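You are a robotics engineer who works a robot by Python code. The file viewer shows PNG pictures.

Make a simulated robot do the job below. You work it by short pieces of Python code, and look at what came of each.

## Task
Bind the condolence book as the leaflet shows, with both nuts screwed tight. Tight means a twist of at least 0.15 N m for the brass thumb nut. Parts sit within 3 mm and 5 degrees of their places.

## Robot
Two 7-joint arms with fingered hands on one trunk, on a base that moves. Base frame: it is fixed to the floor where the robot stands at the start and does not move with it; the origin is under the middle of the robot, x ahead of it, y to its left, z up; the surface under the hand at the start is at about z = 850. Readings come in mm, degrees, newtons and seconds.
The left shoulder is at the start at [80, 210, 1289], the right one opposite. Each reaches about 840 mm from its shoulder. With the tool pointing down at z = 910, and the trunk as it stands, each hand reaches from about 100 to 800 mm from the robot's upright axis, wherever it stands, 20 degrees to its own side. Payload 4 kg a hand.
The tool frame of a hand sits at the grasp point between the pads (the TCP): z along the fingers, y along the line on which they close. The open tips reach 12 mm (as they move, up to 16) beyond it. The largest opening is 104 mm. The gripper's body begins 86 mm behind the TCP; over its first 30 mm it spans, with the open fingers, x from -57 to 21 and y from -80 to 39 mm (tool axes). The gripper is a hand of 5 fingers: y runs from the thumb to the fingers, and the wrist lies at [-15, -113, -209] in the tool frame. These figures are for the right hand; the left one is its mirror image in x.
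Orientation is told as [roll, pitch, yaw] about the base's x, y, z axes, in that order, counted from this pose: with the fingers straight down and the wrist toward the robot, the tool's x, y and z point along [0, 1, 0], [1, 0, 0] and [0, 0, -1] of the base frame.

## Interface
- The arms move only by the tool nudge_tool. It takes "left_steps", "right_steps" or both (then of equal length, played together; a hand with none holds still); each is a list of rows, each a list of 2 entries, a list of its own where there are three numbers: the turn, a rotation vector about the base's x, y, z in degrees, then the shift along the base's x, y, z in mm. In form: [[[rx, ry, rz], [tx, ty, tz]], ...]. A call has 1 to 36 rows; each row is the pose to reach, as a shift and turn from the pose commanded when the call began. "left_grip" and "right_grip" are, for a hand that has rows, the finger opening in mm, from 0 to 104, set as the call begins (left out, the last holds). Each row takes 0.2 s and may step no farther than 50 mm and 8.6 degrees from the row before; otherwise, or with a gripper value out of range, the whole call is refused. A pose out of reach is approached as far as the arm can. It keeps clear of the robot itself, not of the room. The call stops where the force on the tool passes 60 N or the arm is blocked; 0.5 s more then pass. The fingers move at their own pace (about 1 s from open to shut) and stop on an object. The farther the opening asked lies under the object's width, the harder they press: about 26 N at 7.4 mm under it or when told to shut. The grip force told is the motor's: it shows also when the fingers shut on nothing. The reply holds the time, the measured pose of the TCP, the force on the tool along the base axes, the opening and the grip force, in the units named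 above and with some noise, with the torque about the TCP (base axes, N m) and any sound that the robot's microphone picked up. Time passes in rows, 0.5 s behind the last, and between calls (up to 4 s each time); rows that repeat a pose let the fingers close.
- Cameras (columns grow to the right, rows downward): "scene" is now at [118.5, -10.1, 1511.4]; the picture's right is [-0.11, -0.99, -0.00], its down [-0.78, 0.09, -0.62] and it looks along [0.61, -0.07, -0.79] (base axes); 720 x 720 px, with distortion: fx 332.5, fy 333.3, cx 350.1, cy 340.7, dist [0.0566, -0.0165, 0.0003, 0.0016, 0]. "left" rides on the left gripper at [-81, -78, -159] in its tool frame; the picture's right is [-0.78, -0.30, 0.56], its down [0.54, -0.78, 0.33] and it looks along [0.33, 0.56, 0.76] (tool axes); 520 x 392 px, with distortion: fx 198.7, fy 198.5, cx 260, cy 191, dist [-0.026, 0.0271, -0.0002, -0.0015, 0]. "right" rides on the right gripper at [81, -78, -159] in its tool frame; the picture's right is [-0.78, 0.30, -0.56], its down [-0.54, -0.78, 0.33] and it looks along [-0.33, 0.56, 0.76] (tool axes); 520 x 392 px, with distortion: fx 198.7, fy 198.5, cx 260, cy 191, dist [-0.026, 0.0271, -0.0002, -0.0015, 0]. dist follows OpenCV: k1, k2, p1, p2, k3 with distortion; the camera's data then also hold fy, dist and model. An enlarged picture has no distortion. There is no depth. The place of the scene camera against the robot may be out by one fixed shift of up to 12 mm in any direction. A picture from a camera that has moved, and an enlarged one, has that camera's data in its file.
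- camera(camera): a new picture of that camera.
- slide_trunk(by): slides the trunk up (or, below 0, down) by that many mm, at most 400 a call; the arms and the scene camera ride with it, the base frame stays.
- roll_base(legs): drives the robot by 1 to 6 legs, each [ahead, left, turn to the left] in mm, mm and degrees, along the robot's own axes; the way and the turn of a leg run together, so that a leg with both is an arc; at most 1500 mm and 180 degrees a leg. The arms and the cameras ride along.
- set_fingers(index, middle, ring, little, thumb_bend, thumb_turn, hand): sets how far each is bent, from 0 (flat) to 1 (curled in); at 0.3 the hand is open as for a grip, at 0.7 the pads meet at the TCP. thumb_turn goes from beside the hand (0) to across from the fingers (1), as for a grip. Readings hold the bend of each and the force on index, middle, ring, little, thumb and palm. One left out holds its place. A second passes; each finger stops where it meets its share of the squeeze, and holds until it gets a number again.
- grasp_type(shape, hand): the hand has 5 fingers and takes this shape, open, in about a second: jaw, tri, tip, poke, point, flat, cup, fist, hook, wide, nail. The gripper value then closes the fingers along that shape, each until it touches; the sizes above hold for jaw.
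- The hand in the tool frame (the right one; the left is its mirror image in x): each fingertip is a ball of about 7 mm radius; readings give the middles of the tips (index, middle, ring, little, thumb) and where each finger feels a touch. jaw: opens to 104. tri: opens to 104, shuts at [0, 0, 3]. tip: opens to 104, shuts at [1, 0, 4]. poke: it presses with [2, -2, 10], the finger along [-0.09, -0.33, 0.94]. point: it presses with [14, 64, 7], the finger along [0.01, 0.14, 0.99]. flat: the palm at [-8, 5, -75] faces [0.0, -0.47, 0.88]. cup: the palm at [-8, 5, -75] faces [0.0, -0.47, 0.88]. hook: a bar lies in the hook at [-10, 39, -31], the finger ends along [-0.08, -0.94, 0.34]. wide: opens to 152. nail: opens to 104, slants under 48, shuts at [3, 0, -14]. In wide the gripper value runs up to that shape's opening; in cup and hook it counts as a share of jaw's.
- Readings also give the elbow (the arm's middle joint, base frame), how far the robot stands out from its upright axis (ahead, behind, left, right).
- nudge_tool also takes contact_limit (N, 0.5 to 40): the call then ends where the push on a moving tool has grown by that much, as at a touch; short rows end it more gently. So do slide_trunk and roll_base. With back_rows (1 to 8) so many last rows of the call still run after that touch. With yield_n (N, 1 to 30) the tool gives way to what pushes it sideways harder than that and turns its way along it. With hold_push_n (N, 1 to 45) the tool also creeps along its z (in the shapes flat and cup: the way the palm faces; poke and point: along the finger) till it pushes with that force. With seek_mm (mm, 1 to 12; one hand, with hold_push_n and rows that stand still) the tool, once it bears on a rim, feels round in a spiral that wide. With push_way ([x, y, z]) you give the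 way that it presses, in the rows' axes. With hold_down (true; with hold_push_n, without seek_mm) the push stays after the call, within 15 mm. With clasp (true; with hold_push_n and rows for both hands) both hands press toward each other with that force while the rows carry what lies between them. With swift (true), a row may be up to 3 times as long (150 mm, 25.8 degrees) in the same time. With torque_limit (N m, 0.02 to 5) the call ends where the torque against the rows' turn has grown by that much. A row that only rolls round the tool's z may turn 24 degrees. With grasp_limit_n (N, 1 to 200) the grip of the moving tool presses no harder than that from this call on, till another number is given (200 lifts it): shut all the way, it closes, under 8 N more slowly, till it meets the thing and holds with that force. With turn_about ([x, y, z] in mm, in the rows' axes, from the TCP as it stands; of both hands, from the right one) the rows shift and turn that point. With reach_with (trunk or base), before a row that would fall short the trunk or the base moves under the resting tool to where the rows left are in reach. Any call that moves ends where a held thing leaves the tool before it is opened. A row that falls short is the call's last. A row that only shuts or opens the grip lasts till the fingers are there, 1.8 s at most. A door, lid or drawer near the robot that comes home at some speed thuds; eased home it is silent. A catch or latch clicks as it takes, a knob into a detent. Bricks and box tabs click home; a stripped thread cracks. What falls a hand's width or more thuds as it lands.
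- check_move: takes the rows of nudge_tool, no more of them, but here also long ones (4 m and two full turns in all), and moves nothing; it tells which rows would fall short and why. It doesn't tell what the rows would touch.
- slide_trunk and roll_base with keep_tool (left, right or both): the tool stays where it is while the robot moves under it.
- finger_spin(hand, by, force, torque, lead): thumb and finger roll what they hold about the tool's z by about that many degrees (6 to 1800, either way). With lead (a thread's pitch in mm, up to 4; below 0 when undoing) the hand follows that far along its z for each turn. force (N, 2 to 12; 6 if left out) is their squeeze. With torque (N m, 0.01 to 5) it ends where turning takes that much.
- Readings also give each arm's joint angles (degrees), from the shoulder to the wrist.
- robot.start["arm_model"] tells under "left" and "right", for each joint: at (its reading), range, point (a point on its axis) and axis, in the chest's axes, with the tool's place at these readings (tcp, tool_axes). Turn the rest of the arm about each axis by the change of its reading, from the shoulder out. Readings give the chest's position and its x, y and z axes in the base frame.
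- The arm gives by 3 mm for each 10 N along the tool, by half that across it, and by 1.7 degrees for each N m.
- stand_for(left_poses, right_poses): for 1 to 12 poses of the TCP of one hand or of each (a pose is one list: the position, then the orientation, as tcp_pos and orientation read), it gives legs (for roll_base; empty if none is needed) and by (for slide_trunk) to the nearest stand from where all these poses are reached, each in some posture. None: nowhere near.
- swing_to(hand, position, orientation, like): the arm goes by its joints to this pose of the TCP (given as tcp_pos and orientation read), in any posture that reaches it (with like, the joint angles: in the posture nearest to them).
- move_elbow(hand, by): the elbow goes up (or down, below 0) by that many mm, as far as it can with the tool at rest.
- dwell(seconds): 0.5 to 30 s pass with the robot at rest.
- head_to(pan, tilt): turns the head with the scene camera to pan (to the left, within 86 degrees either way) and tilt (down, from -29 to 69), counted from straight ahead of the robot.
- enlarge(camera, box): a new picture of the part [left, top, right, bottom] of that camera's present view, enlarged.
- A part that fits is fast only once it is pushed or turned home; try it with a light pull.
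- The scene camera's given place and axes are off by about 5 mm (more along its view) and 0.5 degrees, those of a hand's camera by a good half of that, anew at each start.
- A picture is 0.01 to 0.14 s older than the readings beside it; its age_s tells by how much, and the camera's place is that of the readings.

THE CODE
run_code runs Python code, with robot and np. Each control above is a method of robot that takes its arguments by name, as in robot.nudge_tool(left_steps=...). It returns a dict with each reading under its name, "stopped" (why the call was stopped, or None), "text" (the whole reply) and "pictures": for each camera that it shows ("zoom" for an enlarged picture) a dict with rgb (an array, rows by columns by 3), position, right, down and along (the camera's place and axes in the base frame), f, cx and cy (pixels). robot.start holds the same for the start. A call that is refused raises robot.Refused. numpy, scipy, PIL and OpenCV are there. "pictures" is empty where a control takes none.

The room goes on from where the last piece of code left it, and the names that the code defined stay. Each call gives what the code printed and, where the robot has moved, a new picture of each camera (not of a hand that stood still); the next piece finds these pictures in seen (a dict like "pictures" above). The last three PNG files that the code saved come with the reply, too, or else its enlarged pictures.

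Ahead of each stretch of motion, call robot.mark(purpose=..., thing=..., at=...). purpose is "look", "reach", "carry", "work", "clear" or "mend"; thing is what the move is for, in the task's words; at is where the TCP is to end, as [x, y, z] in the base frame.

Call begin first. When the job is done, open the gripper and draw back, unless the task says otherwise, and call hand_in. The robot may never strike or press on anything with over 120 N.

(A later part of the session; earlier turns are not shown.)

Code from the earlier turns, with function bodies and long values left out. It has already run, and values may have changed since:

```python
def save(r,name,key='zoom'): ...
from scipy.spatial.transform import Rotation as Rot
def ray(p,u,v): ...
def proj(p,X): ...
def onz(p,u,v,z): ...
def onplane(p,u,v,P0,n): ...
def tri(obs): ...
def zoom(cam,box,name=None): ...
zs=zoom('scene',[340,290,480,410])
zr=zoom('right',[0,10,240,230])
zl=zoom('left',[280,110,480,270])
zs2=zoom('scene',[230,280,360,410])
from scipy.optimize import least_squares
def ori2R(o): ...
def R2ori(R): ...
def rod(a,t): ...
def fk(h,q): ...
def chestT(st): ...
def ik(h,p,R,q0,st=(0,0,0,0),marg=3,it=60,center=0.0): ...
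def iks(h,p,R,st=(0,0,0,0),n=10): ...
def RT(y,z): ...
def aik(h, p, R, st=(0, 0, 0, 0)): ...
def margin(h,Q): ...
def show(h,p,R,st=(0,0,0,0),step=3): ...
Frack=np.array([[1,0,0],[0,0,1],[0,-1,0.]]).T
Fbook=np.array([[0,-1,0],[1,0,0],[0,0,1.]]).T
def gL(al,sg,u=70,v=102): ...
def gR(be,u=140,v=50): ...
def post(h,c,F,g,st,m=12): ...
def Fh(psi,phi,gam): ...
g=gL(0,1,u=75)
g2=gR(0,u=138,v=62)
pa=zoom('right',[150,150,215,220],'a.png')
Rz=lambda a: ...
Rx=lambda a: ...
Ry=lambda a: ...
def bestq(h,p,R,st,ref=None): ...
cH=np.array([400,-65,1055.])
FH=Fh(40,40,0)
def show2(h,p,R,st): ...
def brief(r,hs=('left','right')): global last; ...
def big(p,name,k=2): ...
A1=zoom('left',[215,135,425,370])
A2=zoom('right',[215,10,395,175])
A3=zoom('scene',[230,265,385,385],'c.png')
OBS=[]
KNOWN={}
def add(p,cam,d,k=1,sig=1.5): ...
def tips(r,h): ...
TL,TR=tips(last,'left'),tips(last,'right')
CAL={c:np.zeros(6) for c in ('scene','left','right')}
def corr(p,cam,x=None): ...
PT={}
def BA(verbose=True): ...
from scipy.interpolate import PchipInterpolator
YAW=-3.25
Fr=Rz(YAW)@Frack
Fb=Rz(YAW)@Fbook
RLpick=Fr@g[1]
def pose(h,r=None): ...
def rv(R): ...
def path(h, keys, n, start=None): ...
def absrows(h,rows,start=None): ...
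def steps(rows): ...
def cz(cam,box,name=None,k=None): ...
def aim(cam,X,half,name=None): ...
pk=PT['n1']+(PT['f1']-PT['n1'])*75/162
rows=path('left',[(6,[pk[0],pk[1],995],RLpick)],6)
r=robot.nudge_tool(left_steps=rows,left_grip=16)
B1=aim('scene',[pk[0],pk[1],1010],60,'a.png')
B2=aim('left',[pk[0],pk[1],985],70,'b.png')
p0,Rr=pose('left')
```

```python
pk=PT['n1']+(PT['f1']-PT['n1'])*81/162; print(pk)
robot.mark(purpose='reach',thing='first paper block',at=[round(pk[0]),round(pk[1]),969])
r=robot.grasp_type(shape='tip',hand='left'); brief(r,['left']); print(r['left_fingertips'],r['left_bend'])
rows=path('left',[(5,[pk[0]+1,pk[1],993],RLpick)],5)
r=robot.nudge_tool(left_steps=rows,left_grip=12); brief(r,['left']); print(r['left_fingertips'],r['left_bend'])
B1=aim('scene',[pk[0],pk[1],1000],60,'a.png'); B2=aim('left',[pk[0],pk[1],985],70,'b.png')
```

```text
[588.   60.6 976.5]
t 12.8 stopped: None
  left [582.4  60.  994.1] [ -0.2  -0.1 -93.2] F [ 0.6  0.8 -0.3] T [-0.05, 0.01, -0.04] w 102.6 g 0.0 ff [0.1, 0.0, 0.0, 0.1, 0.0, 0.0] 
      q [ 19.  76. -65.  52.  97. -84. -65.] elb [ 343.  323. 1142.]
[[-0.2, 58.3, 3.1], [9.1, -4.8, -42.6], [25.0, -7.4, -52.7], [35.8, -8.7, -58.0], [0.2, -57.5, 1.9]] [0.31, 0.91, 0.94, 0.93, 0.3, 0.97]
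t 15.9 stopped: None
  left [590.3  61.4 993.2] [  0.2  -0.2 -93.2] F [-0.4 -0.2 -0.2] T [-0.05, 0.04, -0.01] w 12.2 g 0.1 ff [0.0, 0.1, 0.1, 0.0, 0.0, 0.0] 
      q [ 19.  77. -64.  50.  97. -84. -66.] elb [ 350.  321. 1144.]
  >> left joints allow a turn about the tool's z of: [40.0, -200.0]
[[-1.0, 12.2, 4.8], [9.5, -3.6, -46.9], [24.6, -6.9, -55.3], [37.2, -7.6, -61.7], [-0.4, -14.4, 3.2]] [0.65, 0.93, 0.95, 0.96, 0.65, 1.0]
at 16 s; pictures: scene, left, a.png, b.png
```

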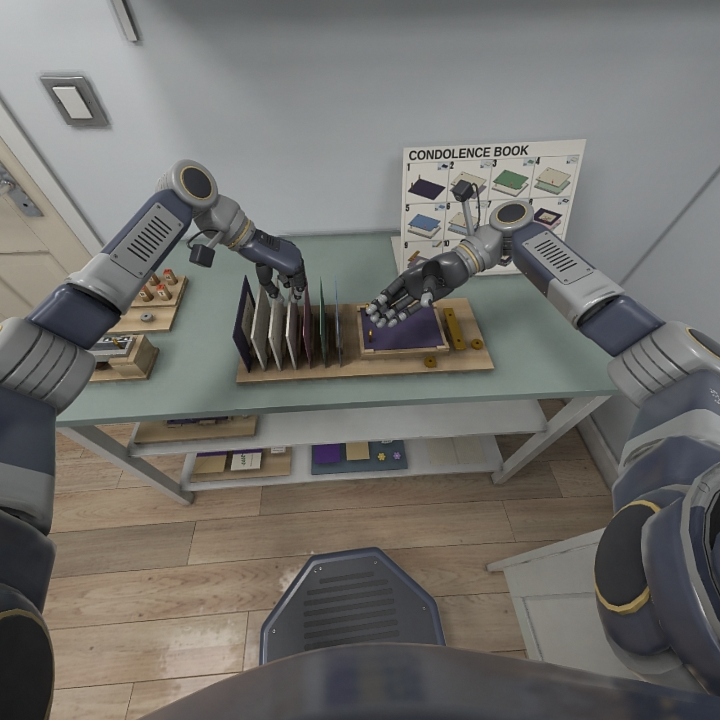

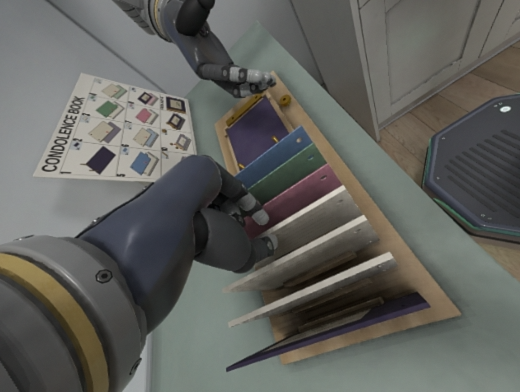

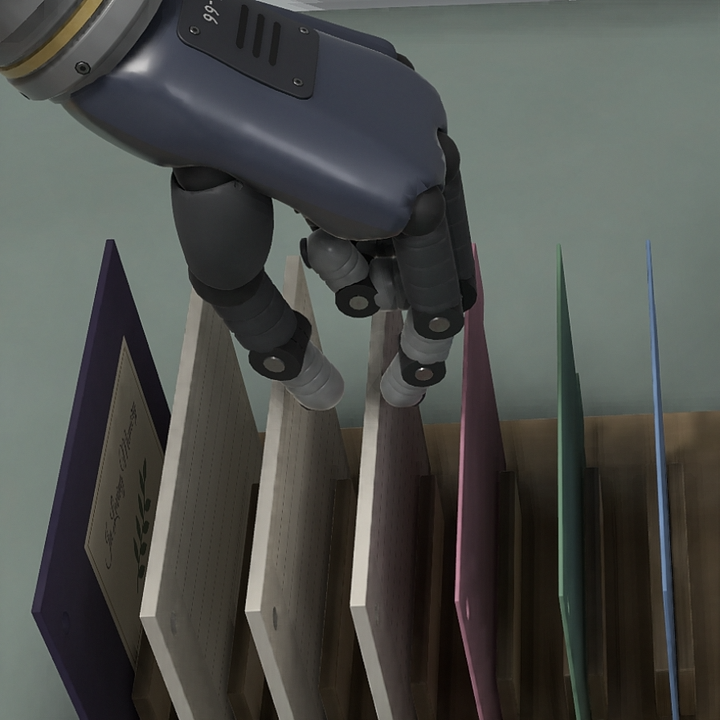

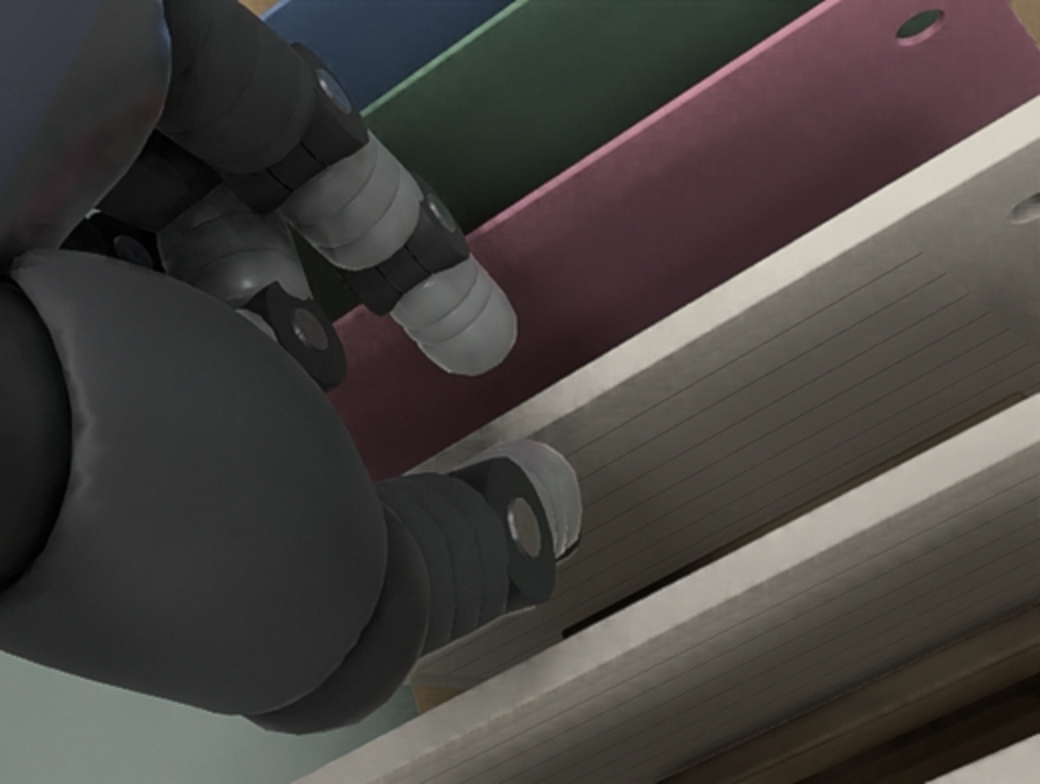

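```python
rows=path('left',[(6,[pk[0]+1,59.3,969.5],RLpick)],6)
r=robot.nudge_tool(left_steps=rows,contact_limit=2.5); brief(r,['left'])
B1=aim('scene',[pk[0],pk[1],975],60,'a.png')
if not r['stopped']:
    r=robot.nudge_tool(left_steps=[[[0,0,0],[0,0,0]]],left_grip=0,grasp_limit_n=18); brief(r,['left']); print(r['left_fingertips'])
    B2=aim('left',[pk[0],pk[1],975],70,'b.png')
```

```text
t 17.5 stopped: None
  left [588.8  58.5 969.3] [  0.2  -0.2 -93.2] F [ 0.6 -1.2 -0.8] T [0.0, -0.01, 0.05] w 12.2 g 0.1 ff [0.1, 0.1, 0.1, 0.1, 0.1, 0.0] 
      q [ 18.  74. -65.  49.  96. -83. -68.] elb [ 346.  316. 1134.]
  >> left joints allow a turn about the tool's z of: [30.0, -200.0]
t 18.8 stopped: None
  left [588.7  58.4 969.2] [  0.2  -0.2 -93.2] F [0.2 0.3 0.2] T [0.0, 0.0, 0.02] w 0.0 g 18.1 ff [16.6, 0.0, 0.0, 0.0, 16.4, 0.0] 
      q [ 18.  74. -65.  50.  96. -82. -68.] elb [ 345.  315. 1132.]
  >> left joints allow a turn about the tool's z of: [30.0, -200.0]
[[-0.7, 6.1, 3.9], [9.4, -3.1, -52.3], [25.3, -7.0, -59.9], [36.1, -8.0, -65.8], [-0.6, -7.5, 2.2]]
at 19 s; pictures: scene, left, a.png, b.png
```

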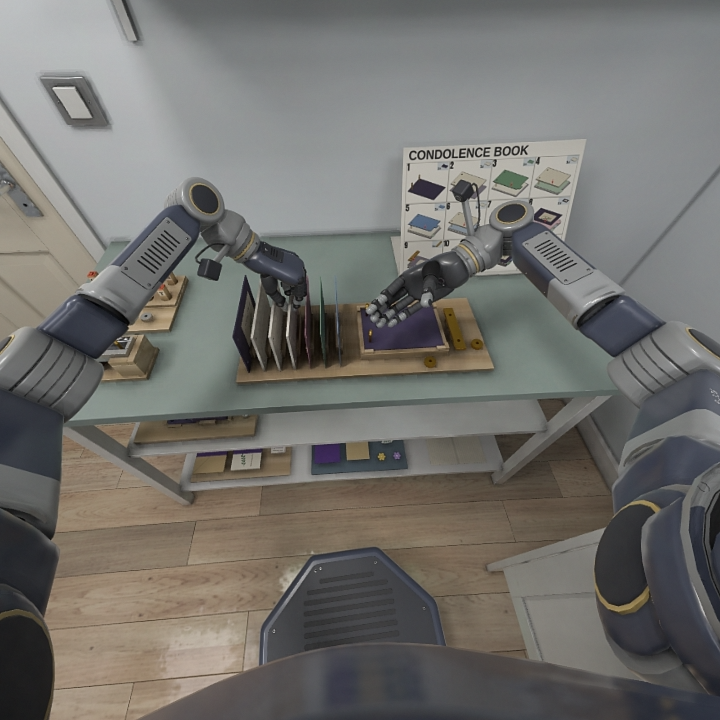

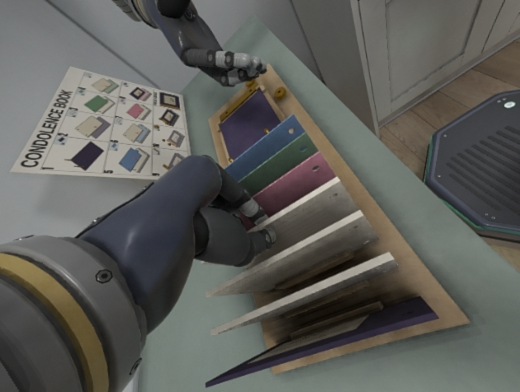

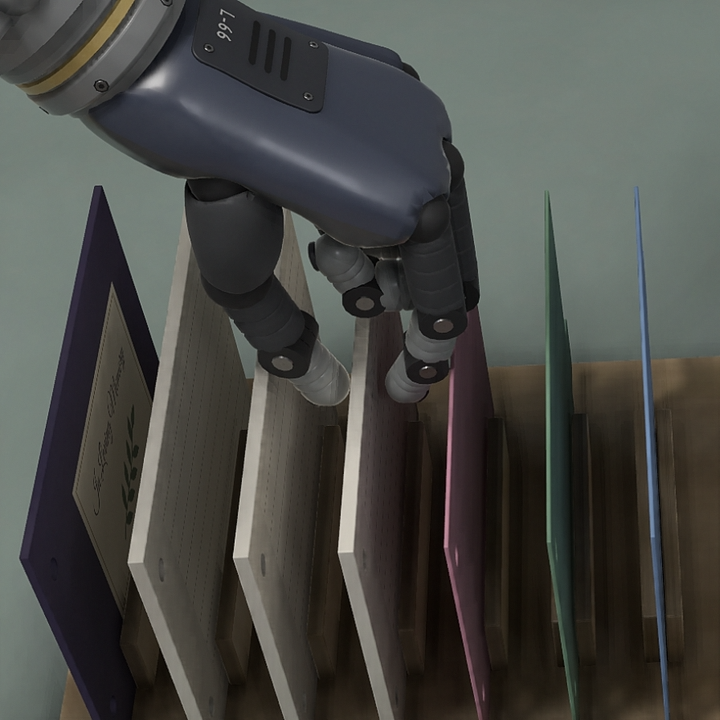

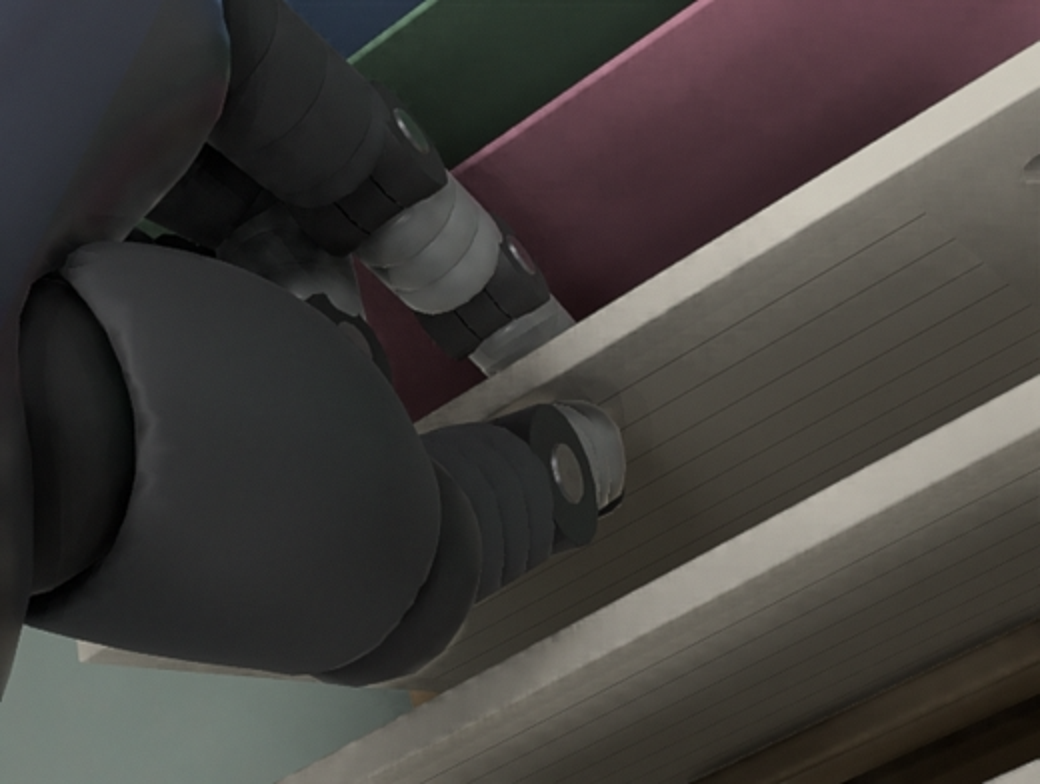

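```python
def handS(h,w,shape='jaw'):
    e=w/2; k=w/104
    S=[(0,-8-e,3,8),(0,-18-e*.85,-15,10),(0,-30-e*.5,-45,12),(0,-40,-75,18),(6,7+e,4,7),(6,16+e*.8,-8,8),(6,24+e*.55,-33,9),(6,25,-75,12)]
    if shape=='jaw':
        for x,dz in ((-11,0),(-27,-4),(-42,-16)): S+=[(x,7+e,4+dz,7),(x,24+e*.7,-5+dz,8),(x,38+e*.45,-28+dz,9),(x,30+e*.2,-55+dz/2,10),(x,22,-80,13)]
    else:
        for x in (-10,-25,-37): S+=[(x,5,-35,10),(x,28,-42,10),(x,22,-80,13)]
    S+=[(x,y,z,22) for x in (0,-35) for y,z in ((5,-90),(-25,-110))]+[(-15,-60,-140,40),(-15,-113,-209,48),(81,-78,-159,28),(45,-85,-170,12)]
    S=np.array(S,float)
    if h=='left': S[:,0]*=-1
    return S
def placeS(S,p,R): return S[:,:3]@R.T+p,S[:,3]
def boxd(P,rad,c,F,half):
    d=np.abs((P-c)@F)-half; return (np.linalg.norm(np.maximum(d,0),axis=1)+np.minimum(d.max(1),0)-rad).min()
SHP=np.array([[u,v,0] for u in (-81,-40,0,40,81,93) for v in (-56,0,56)],float)
RACKc=np.array([592,62,921.]); RACKh=np.array([90,61,97.])
gLl=np.array([0.5,49,0]); gRl=np.array([57,4,0])
pLH=cH+FH@gLl; pRH=cH+FH@gRl; RLH=FH@g[1]; RRH=FH@g2[1]; uH=FH[:,0]
def sheetL(p,R): F=R@g[1].T; return p-F@gLl,F
def sheetR(p,R): F=R@g2[1].T; return p-F@gRl,F
p0,_=pose('left')
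keysL=[(3,p0+[0,0,30],RLpick),(8,p0+[-30,2,132],RLpick),(14,[450,30,1105],Rot.from_rotvec(rv(RLH@RLpick.T)*0.7,degrees=True).as_matrix()@RLpick),(19,pLH-uH*25,RLH)]
rowsL=path('left',keysL,19); print(steps(rowsL))
rowsR=path('right',[(19,pRH+uH*45,RRH)],19)
for i,((p,R),(p2,R2)) in enumerate(zip(absrows('left',rowsL),absrows('right',rowsR))):
    c,F=sheetL(p,R); P,rad=placeS(handS('right',70),p2,R2); Pl,rl=placeS(handS('left',0,'tip'),p,R)
    print(i+1,p,'sheet-right',boxd(P,rad,c,F,np.array([93,56,3])).round(),'sheet-rack',boxd(SHP@F.T+c,3,RACKc,Fr,RACKh).round(),'hands',(np.linalg.norm(P[:,None]-Pl[None],axis=2)-rad[:,None]-rl[None]).min().round())
print(robot.check_move(left_steps=rowsL,right_steps=rowsR)['text'])
```

```text
(np.float64(27.6), np.float64(8.5))
1 [588.7  58.4 974.1] sheet-right 161.0 sheet-rack -60.0 hands 137.0
2 [588.7  58.4 985.6] sheet-right 157.0 sheet-rack -48.0 hands 138.0
3 [588.7  58.4 999.2] sheet-right 154.0 sheet-rack -37.0 hands 140.0
4 [ 587.    58.6 1018. ] sheet-right 152.0 sheet-rack -56.0 hands 140.0
5 [ 582.4   59.1 1043.9] sheet-right 152.0 sheet-rack -46.0 hands 143.0
6 [ 575.7   59.7 1070.7] sheet-right 152.0 sheet-rack -19.0 hands 149.0
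7 [ 567.5   60.2 1091.9] sheet-right 152.0 sheet-rack 2.0 hands 153.0
8 [ 558.7   60.4 1101.2] sheet-right 152.0 sheet-rack 11.0 hands 154.0
9 [ 546.2   59.1 1102.4] sheet-right 149.0 sheet-rack 12.0 hands 150.0
10 [ 528.2   55.6 1103.3] sheet-right 139.0 sheet-rack 11.0 hands 146.0
11 [ 507.1   50.5 1104. ] sheet-right 120.0 sheet-rack 12.0 hands 143.0
12 [ 485.4   44.1 1104.6] sheet-right 93.0 sheet-rack 15.0 hands 140.0
13 [ 465.5   37.1 1104.9] sheet-right 63.0 sheet-rack 20.0 hands 140.0
14 [ 450.   30. 1105.] sheet-right 40.0 sheet-rack 31.0 hands 140.0
15 [ 436.9   19.8 1103.7] sheet-right 26.0 sheet-rack 50.0 hands 132.0
16 [ 423.9    5.5 1100.6] sheet-right 23.0 sheet-rack 76.0 hands 122.0
17 [ 412.6   -9.1 1096.9] sheet-right 30.0 sheet-rack 96.0 hands 113.0
18 [ 404.5  -20.5 1093.8] sheet-right 38.0 sheet-rack 107.0 hands 108.0
19 [ 401.5  -25.1 1092.5] sheet-right 42.0 sheet-rack 112.0 hands 105.0
every row is in reach
left fingertips at the last pose, as now bent (base frame): [[396.0, -29.0, 1094.0], [431.0, -3.0, 1132.0], [449.0, -7.0, 1134.0], [460.0, -11.0, 1138.0], [404.0, -21.0, 1085.0]]
right fingertips at the last pose, as now bent (base frame): [[509.0, -89.0, 1024.0], [502.0, -96.0, 1010.0], [498.0, -107.0, 997.0], [505.0, -128.0, 987.0], [449.0, -161.0, 1095.0]]
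at 19 s; pictures: scene
```

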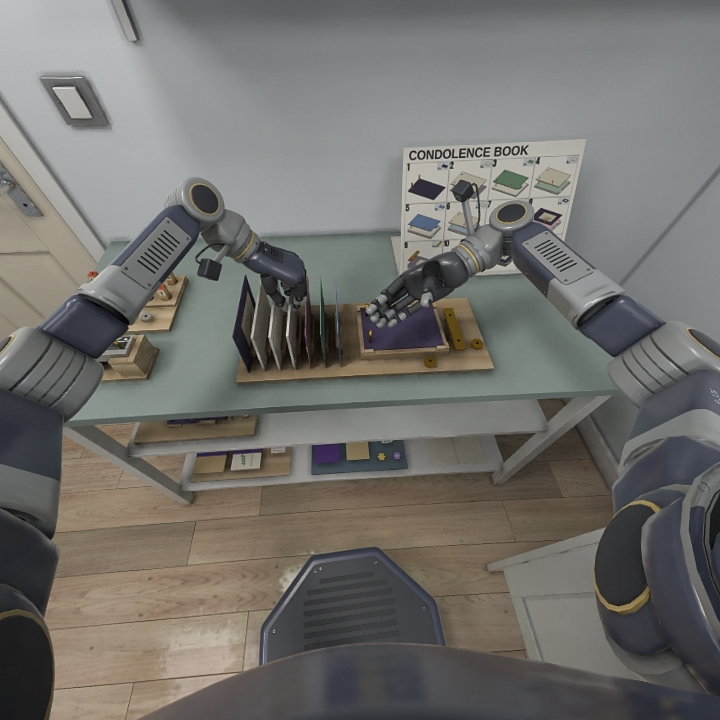

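```python
Rmid=Rot.from_rotvec(rv(RLH@RLpick.T)*0.68,degrees=True).as_matrix()@RLpick
def carry_out(dz=0,off=25):
    p0,Rr=pose('left')
    return path('left',[(3,p0+[0,0,28],Rr),(8,p0+[-28,1.6,135+dz],Rr),(15,[450,p0[1]*0.4+8,1107+dz],Rmid),(21,pLH-uH*off,RLH)],21)
rowsL=carry_out(); print(steps(rowsL))
rowsR=path('right',[(10,pRH+uH*45,RRH)],21)
robot.mark(purpose='carry',thing='first paper block',at=(pLH-uH*25).round().tolist())
r=robot.nudge_tool(left_steps=rowsL,right_steps=rowsR,right_grip=50); brief(r); print(r['left_fingertips'])
B1=aim('scene',cH-uH*10,95,'a.png'); B2=aim('left',cH-uH*25,150,'b.png'); B3=aim('right',cH-uH*25,90,'c.png')
```

```text
(np.float64(29.2), np.float64(7.0))
t 23.5 stopped: None
  left [ 401.5  -24.1 1093.2] [  -0.5  -40.  -129.8] F [-0.6 -0.2  0. ] T [0.02, 0.01, 0.0] w 0.0 g 18.0 ff [16.6, 0.0, 0.1, 0.0, 16.8, 0.0] 
      q [  17.   62.  -51.   67.  127. -101.  -72.] elb [ 328.  300. 1069.]
  right [ 479.6 -127.2 1056.1] [90.1 40.1 50.2] F [ 0.9 -0.8  0.1] T [0.02, -0.01, 0.02] w 49.9 g 0.1 ff [0.0, 0.0, 0.0, 0.0, 0.0, 0.0] 
      q [ 40.  70. -75.  53. 132. -99.  29.] elb [ 284. -406. 1110.]
  >> left joints allow a turn about the tool's z of: [40.0, -260.0]
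  >> right joints allow a turn about the tool's z of: [50.0, -80.0]
[[-0.7, 6.1, 3.9], [8.9, -1.9, -57.7], [24.7, -3.7, -64.6], [36.8, -4.4, -71.5], [-0.6, -7.5, 2.2]]
at 23 s; pictures: scene, right, left, a.png, b.png, c.png
```

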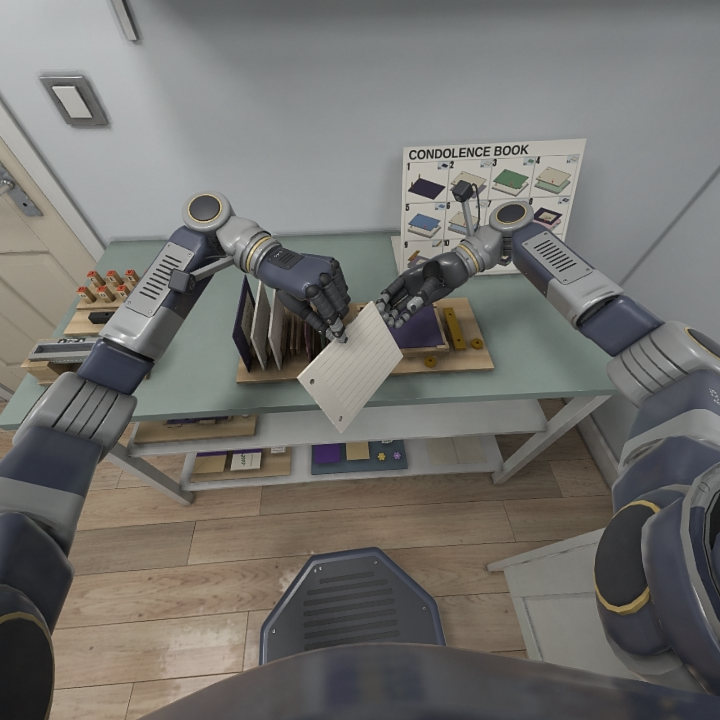

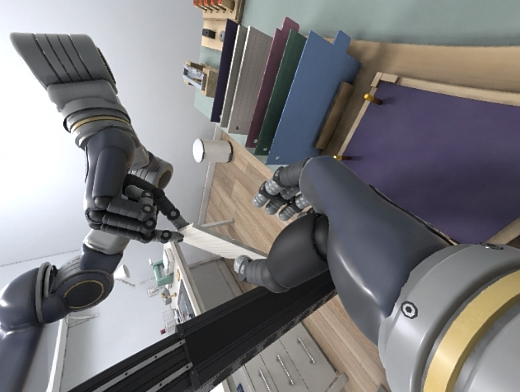

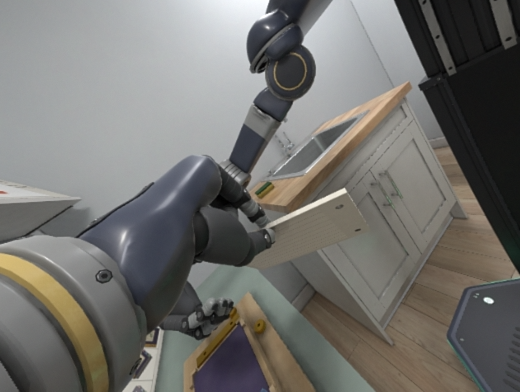

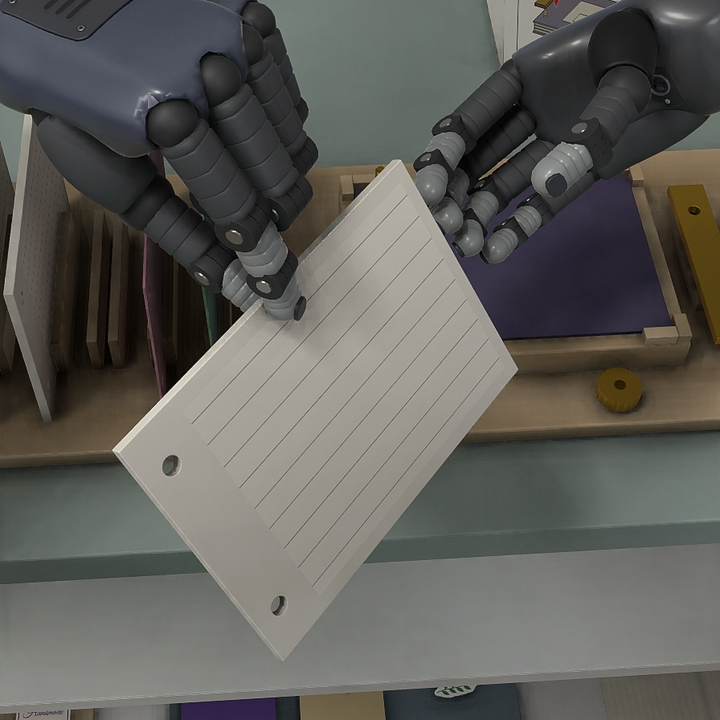

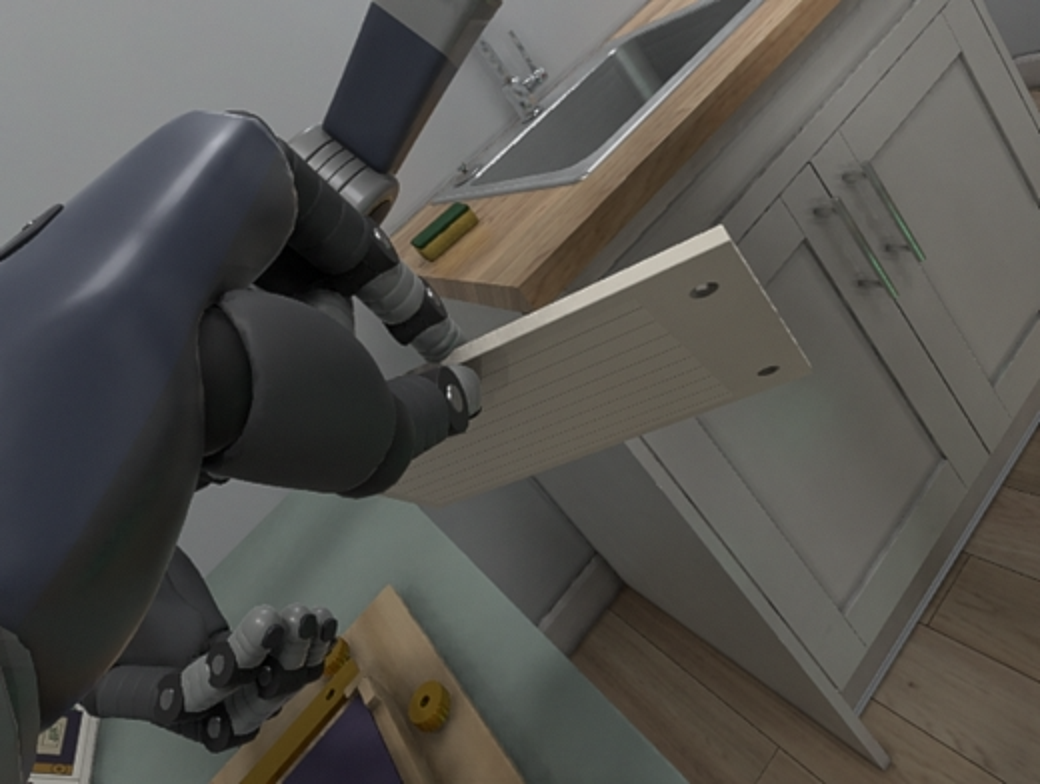

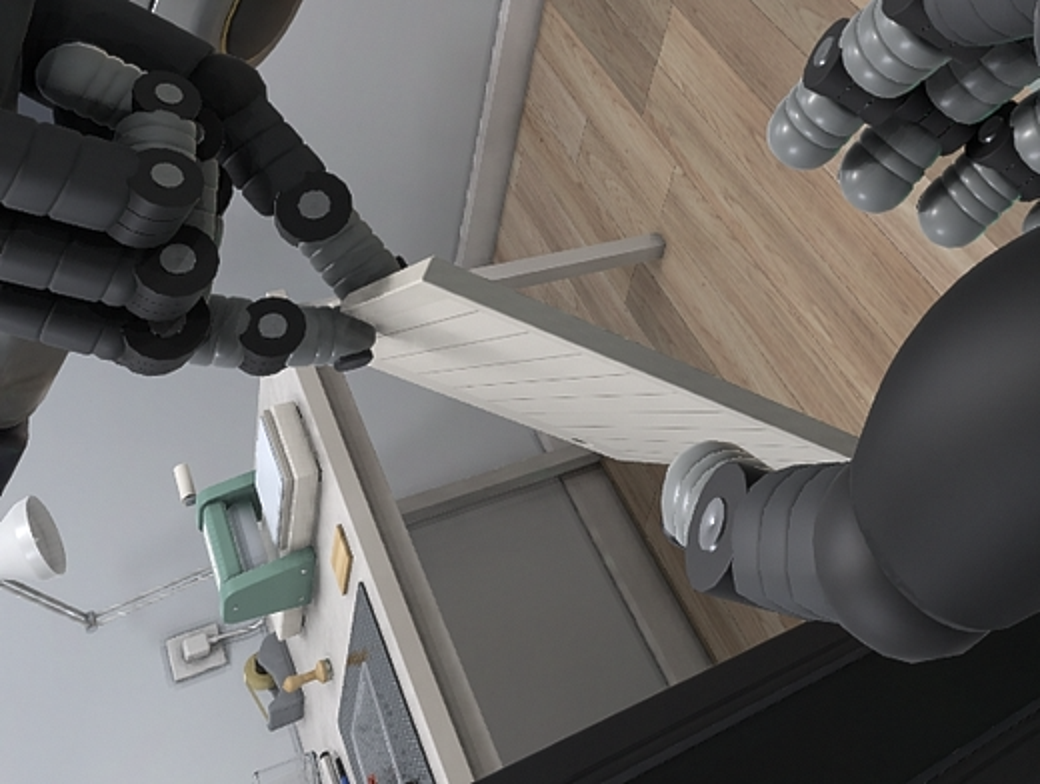

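```python
def model(dim):
    L,W,t,hu,hs=dim; M={}
    for sfx,z in (('',t/2),('_',-t/2)):
        M.update({'TS'+sfx:(-L/2,W/2,z),'TF'+sfx:(L/2,W/2,z),'BF'+sfx:(L/2,-W/2,z),'BS'+sfx:(-L/2,-W/2,z),'HT'+sfx:(-L/2+hu,hs/2,z),'HB'+sfx:(-L/2+hu,-hs/2,z)})
    return {k:np.array(v) for k,v in M.items()}
def fitsheet(obs,c0,F0,dim,free=False,prior=None):
    def un(x): return c0+x[:3],F0@Rot.from_rotvec(np.radians(x[3:6])).as_matrix(),(np.array(dim)+x[6:] if free else dim)
    def f(x):
        c,F,d=un(x); M=model(d)
        o=[proj(p,c+F@M[n])[0]-(np.array(uv)+.5)/k+.5 for p,k,dd in obs for n,uv in dd.items()]
        if prior is not None: o.append(prior(c,F))
        return np.concatenate(o)
    s=least_squares(f,np.zeros(11 if free else 6)); c,F,d=un(s.x)
    print('fit rms',np.sqrt((s.fun**2).mean()).round(2),'shift(local)',(c-c0)@F0,'rot(local)',s.x[3:6],'dim',np.array(d))
    return c,F,d
c0,F0=sheetL(*pose('left'))
ob=[(B1,1,dict(TS=(117,453),TF=(400,160),BF=(518,369),BS=(283,660),HT=(171,466),HB=(279,605))),(B2,2,dict(TS_=(730,238),TS=(722,226),BS_=(811,369),HT_=(705,290),HB_=(768,371))),(B3,2,dict(TF=(421,280),TF_=(432,257)))]
c1,F1,DB=fitsheet(ob,c0,F0,[162,112,5.5,12,76],free=True)
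```

```text
fit rms 0.96 shift(local) [-0.7 -7.6 -5.3] rot(local) [ 5.3 -6.4  0.3] dim [161.6 112.2   3.9  11.8  75.4]
at 23 s; pictures: none, as the robot has not moved
```

```python
print((tips(last,'left')-c1)@F1)
X,e=tri([(B1,286,305),(B3,352/2,338/2),(B2,440/2,335/2)]); print('index ball',(X-c1)@F1,e)
X,e=tri([(B1,243,285),(B3,378/2,272/2),(B2,455/2,388/2)]); print('thumb ball',(X-c1)@F1,e)
print(proj(B1,tips(last,'left')),proj(B3,tips(last,'left'))*2)
aim('scene',pose('left')[0],30,'a.png'); aim('left',pose('left')[0],44,'b.png');
```

```text
[[  1.8  53.5   6.4]
 [ 10.4 114.1  -8.3]
 [ 25.9 120.6 -12.5]
 [ 37.9 127.3 -15.1]
 [  0.4  54.   -7.3]]
index ball [ 1.5 52.   8.2] [1.4, 1.8, 2.3]
thumb ball [ -0.1  56.  -10.1] [4.7, 4.6, 1.3]
[[284.6 298.9]
 [190.8 151.5]
 [203.4 111. ]
 [211.4  76.8]
 [259.6 298. ]] [[341.7 329.3]
 [110.4 156.9]
 [ 89.6 111. ]
 [ 61.3  70.4]
 [365.  275.3]]
at 23 s; pictures: a.png, b.png
```

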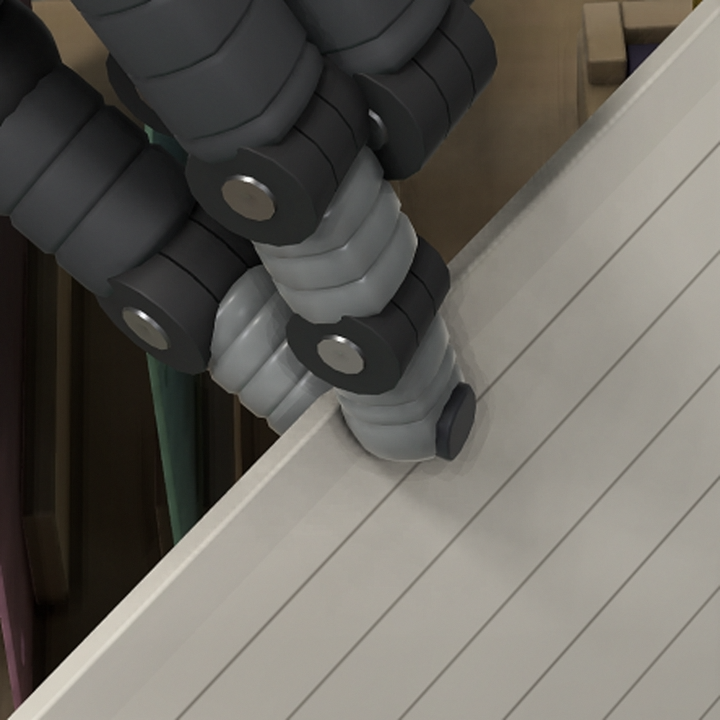

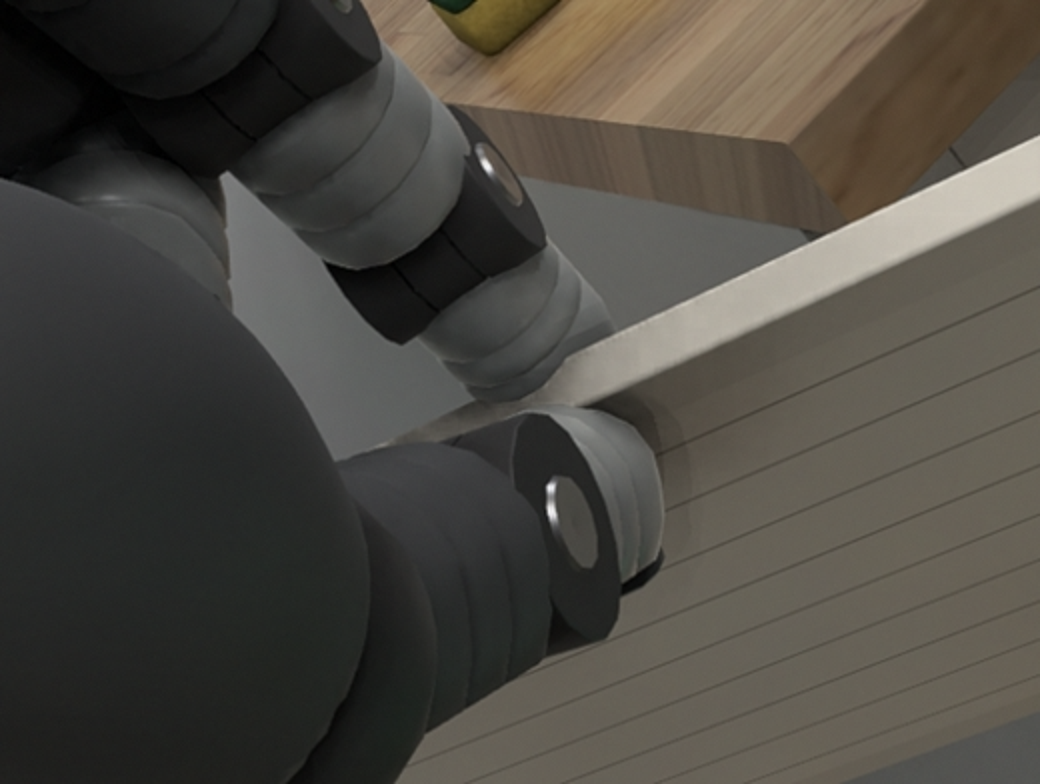

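```python
pT=c1+F1@gRl; RT_=F1@g2[1]
rowsR=path('right',[(3,pT+F1[:,0]*38,RT_),(6,pT,RT_)],6); print(steps(rowsR))
ck=robot.check_move(right_steps=rowsR); print(ck['text'])
if 'every row is in reach' in ck['text']:
    robot.mark(purpose='reach',thing='first paper block',at=pT.round().tolist())
    r=robot.nudge_tool(right_steps=rowsR,right_grip=30); brief(r)
    r=robot.nudge_tool(right_steps=[[[0,0,0],[0,0,0]]],right_grip=0); brief(r); print(r['right_fingertips'])
    B1=aim('scene',c1,95,'a.png'); B3=aim('right',pT,70,'c.png')
```

```text
(np.float64(15.8), np.float64(4.0))
every row is in reach
right fingertips at the last pose, as now bent (base frame): [[441.0, -64.0, 1041.0], [435.0, -71.0, 1026.0], [432.0, -80.0, 1013.0], [436.0, -95.0, 1001.0], [399.0, -103.0, 1072.0]]
t 25.7 stopped: None
  left [ 401.8  -23.9 1093.4] [  -0.5  -40.  -129.8] F [ 0.3  0.  -0.1] T [0.02, -0.02, 0.01] w 0.0 g 18.5 ff [16.7, 0.0, 0.1, 0.0, 16.9, 0.1] 
      q [  17.   63.  -51.   67.  127. -101.  -72.] elb [ 327.  301. 1067.]
  right [ 421.7  -86.4 1053.7] [85.4 34.1 42.1] F [ 0.2  0.1 -0.5] T [0.03, 0.0, 0.01] w 30.1 g 0.0 ff [0.0, 0.1, 0.0, 0.0, 0.0, 0.0] 
      q [ 53.  63. -78.  81. 126. -83.  36.] elb [ 220. -434. 1076.]
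  >> right joints allow a turn about the tool's z of: [90.0, -100.0]
t 27.6 stopped: None
  left [ 401.8  -23.9 1093.5] [  -0.4  -40.2 -129.7] F [ 0.3 -0.1  0.3] T [-0.04, 0.0, 0.02] w 0.0 g 18.0 ff [16.6, 0.0, 0.0, 0.1, 16.8, 0.1] 
      q [  17.   63.  -51.   67.  127. -101.  -72.] elb [ 324.  299. 1071.]
  right [ 421.9  -86.9 1054. ] [85.4 34.1 42.1] F [-0.5 -0.6 -0.1] T [0.02, -0.1, 0.06] w 0.0 g 25.6 ff [15.7, 5.2, 3.1, 0.3, 23.9, 0.0] 
      q [ 53.  63. -77.  80. 126. -83.  36.] elb [ 220. -434. 1076.]
  >> right joints allow a turn about the tool's z of: [90.0, -100.0]
[[7.1, 6.2, 4.0], [-10.7, 5.7, 2.1], [-28.6, 3.2, -0.5], [-42.7, 2.3, -11.8], [1.8, -8.1, 1.6]]
at 28 s; pictures: scene, right, a.png, c.png
```

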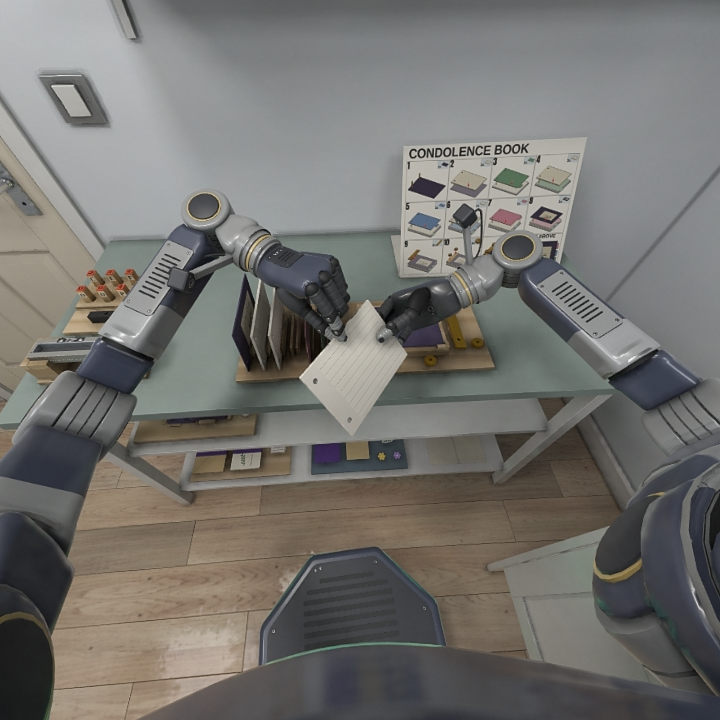

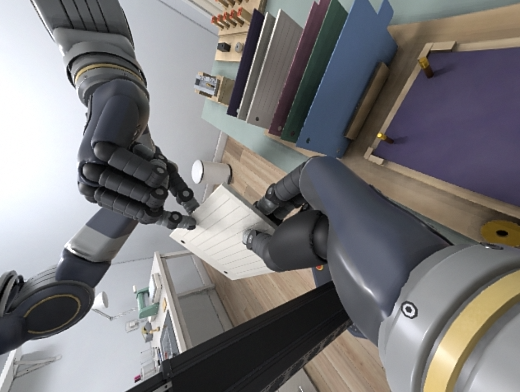

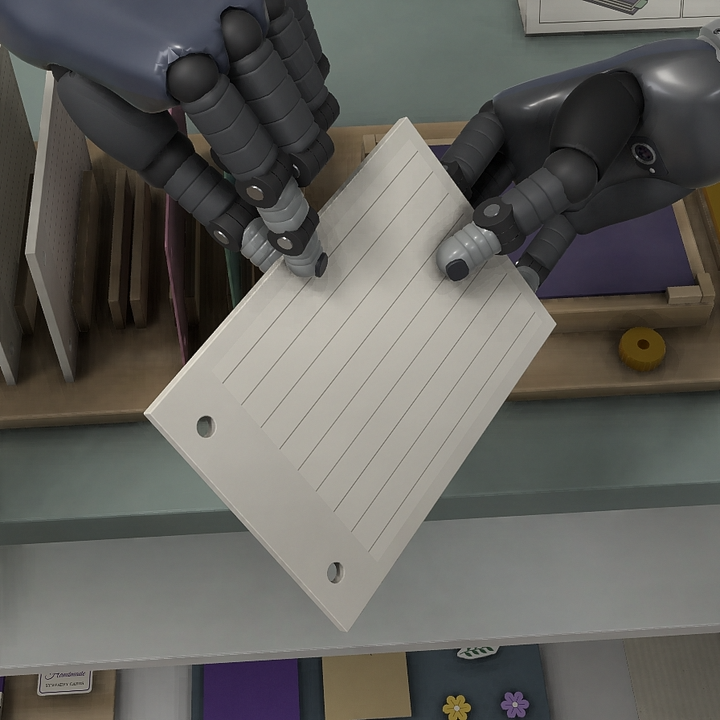

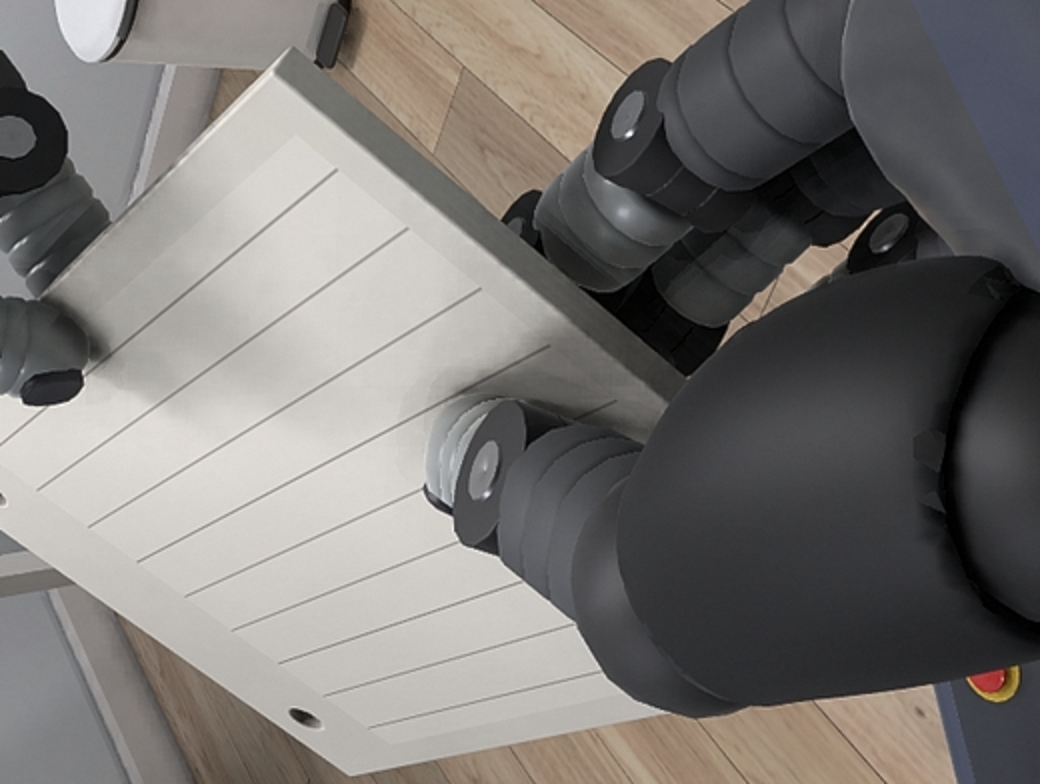

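```python
PM=(PT['pF']+PT['pN'])/2
def placeF(tilt): return Fb@Ry(-tilt)
def hoverR(tilt,du,dz,hl=None):
    F=placeF(tilt); c=PM+Fb[:,0]*du+[0,0,dz]+F[:,0]*69; return c+F@gRl,F@g2[1]
def Rmix(Ra,Rb,s): return Rot.from_rotvec(rv(Rb@Ra.T)*s,degrees=True).as_matrix()@Ra
def pickpt(a,b,u=81): return PT[a]+(PT[b]-PT[a])*u/162
def after_pass(nextp,tilt=8,du=20,dz=18,n=18,zh=996):
    pl,Rl=pose('left'); pr,Rr=pose('right'); pT,RT_=hoverR(tilt,du,dz)
    L=path('left',[(3,pl-Rl[:,2]*28,Rl),(11,[(pl[0]+nextp[0])/2+30,nextp[1]*0.7+20,1085],Rmix(Rl,RLpick,0.68)),(n,[nextp[0],nextp[1],zh],RLpick)],n)
    R=path('right',[(2,pr,Rr),(10,[0.45*pr[0]+0.55*pT[0],0.25*pr[1]+0.75*pT[1],1030],Rmix(Rr,RT_,0.6)),(n,pT,RT_)],n)
    return L,R,pT
def clear_check(L,R,wl=14):
    out=[]
    for (p,Rl),(p2,R2) in zip(absrows('left',L),absrows('right',R)):
        c,F=sheetR(p2,R2); P,rad=placeS(handS('right',0),p2,R2); Pl,rl=placeS(handS('left',wl,'tip'),p,Rl)
        out.append([boxd(Pl,rl,c,F,np.array([93,56,3])),boxd(SHP@F.T+c,3,RACKc,Fr,RACKh),boxd(Pl,rl,RACKc,Fr,RACKh),boxd(P,rad,RACKc,Fr,RACKh),(np.linalg.norm(P[:,None]-Pl[None],axis=2)-rad[:,None]-rl[None]).min(),(P[:,2]-rad).min()])
    print('sheet-left, sheet-rack, left-rack, right-rack, hands, right lowest'); print(np.array(out).T.round().astype(int))
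pg=pickpt('gN','gF')
L,R,pT=after_pass(pg); print(steps(L),steps(R)); clear_check(L,R); print(robot.check_move(left_steps=L,right_steps=R)['text'])
```

```text
(np.float64(21.1), np.float64(6.2)) (np.float64(25.2), np.float64(7.6))
sheet-left, sheet-rack, left-rack, right-rack, hands, right lowest
[[  4  11  20  25  28  30  31  37  51  62  73  83  89  92  92  90  88  86]
 [116 116 117 117 117 112  99  86  75  67  60  56  52  55  61  66  70  72]
 [127 133 135 132 125 118 110 103  98  94  89  80  66  50  33  18   7   3]
 [ 74  74  76  84  99 112 130 145 159 168 173 178 184 189 193 196 198 199]
 [ 58  67  78  93 112 132 153 174 191 200 207 211 212 212 210 207 205 204]
 [992 992 991 988 985 981 978 975 973 971 966 960 952 944 935 928 922 920]]
every row is in reach
left fingertips at the last pose, as now bent (base frame): [[583.0, -7.0, 991.0], [593.0, -1.0, 1054.0], [609.0, 0.0, 1060.0], [621.0, 0.0, 1066.0], [583.0, 6.0, 992.0]]
right fingertips at the last pose, as now bent (base frame): [[583.0, -243.0, 955.0], [566.0, -243.0, 957.0], [549.0, -245.0, 960.0], [533.0, -255.0, 963.0], [579.0, -243.0, 970.0]]
at 28 s; pictures: scene
```

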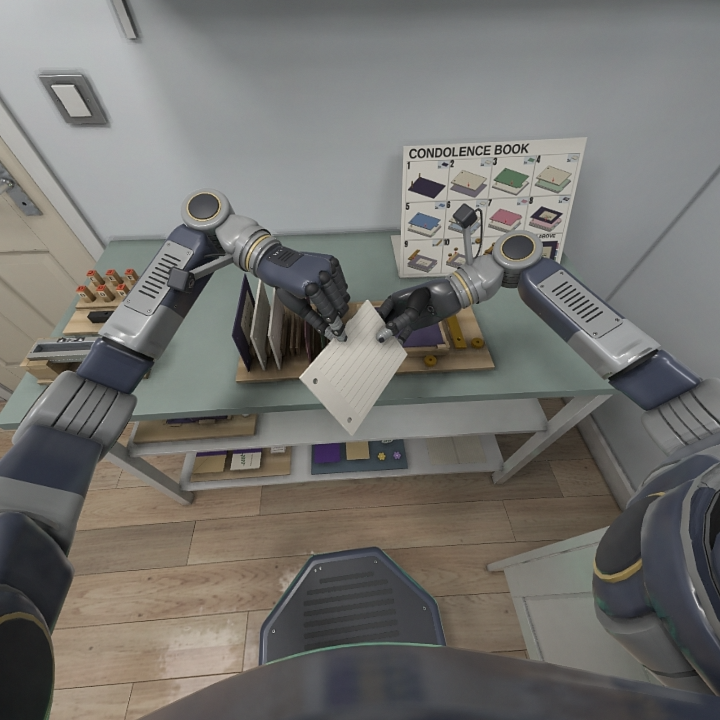

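```python
def after_pass(nextp,tilt=8,du=20,dz=18,n=19,zh=997):
    pl,Rl=pose('left'); pr,Rr=pose('right'); pT,RT_=hoverR(tilt,du,dz)
    L=path('left',[(1,pl,Rl),(4,pl-Rl[:,2]*28,Rl),(12,[(pl[0]+nextp[0])/2+30,nextp[1]*0.7+20,1085],Rmix(Rl,RLpick,0.68)),(n,[nextp[0],nextp[1],zh],RLpick)],n)
    R=path('right',[(3,pr,Rr),(11,[0.45*pr[0]+0.55*pT[0],0.25*pr[1]+0.75*pT[1],1030],Rmix(Rr,RT_,0.6)),(n,pT,RT_)],n)
    return L,R,pT
L,R,pT=after_pass(pg)
robot.mark(purpose='carry',thing='first paper block',at=pT.round().tolist())
r=robot.nudge_tool(left_steps=L,right_steps=R,left_grip=14); brief(r); print(r['right_fingertips'])
B1=aim('scene',PM+[0,-75,20],62,'a.png'); B2=aim('left',PM+[0,-60,15],70,'b.png'); B3=aim('right',PM+[0,-50,15],75,'c.png')
```

```text
t 33.3 stopped: None
  left [583.7  -2.9 995.7] [  0.2   0.4 -93.4] F [-1.  -1.  -0.2] T [-0.02, -0.02, -0.05] w 13.1 g 0.0 ff [0.0, 0.1, 0.0, 0.0, 0.1, 0.0] 
      q [ 11.  78. -65.  48.  96. -81. -61.] elb [ 365.  282. 1152.]
  right [ 576.6 -246.   962.6] [ -1.3  82.1 -94.5] F [-0.6  0.2  0.2] T [-0.03, -0.03, -0.01] w 0.0 g 26.1 ff [16.9, 5.0, 3.3, 0.6, 25.1, 0.0] 
      q [ 50.  75. -88.  48. 123. -83.  85.] elb [ 249. -450. 1146.]
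  >> left joints allow a turn about the tool's z of: [30.0, -190.0]
  >> right joints allow a turn about the tool's z of: [30.0, -140.0]
[[6.1, 5.8, 4.0], [-10.3, 5.1, 3.6], [-27.1, 3.1, -1.0], [-42.4, 1.1, -12.0], [1.0, -7.8, 2.0]]
at 33 s; pictures: scene, right, left, a.png, b.png, c.png
```

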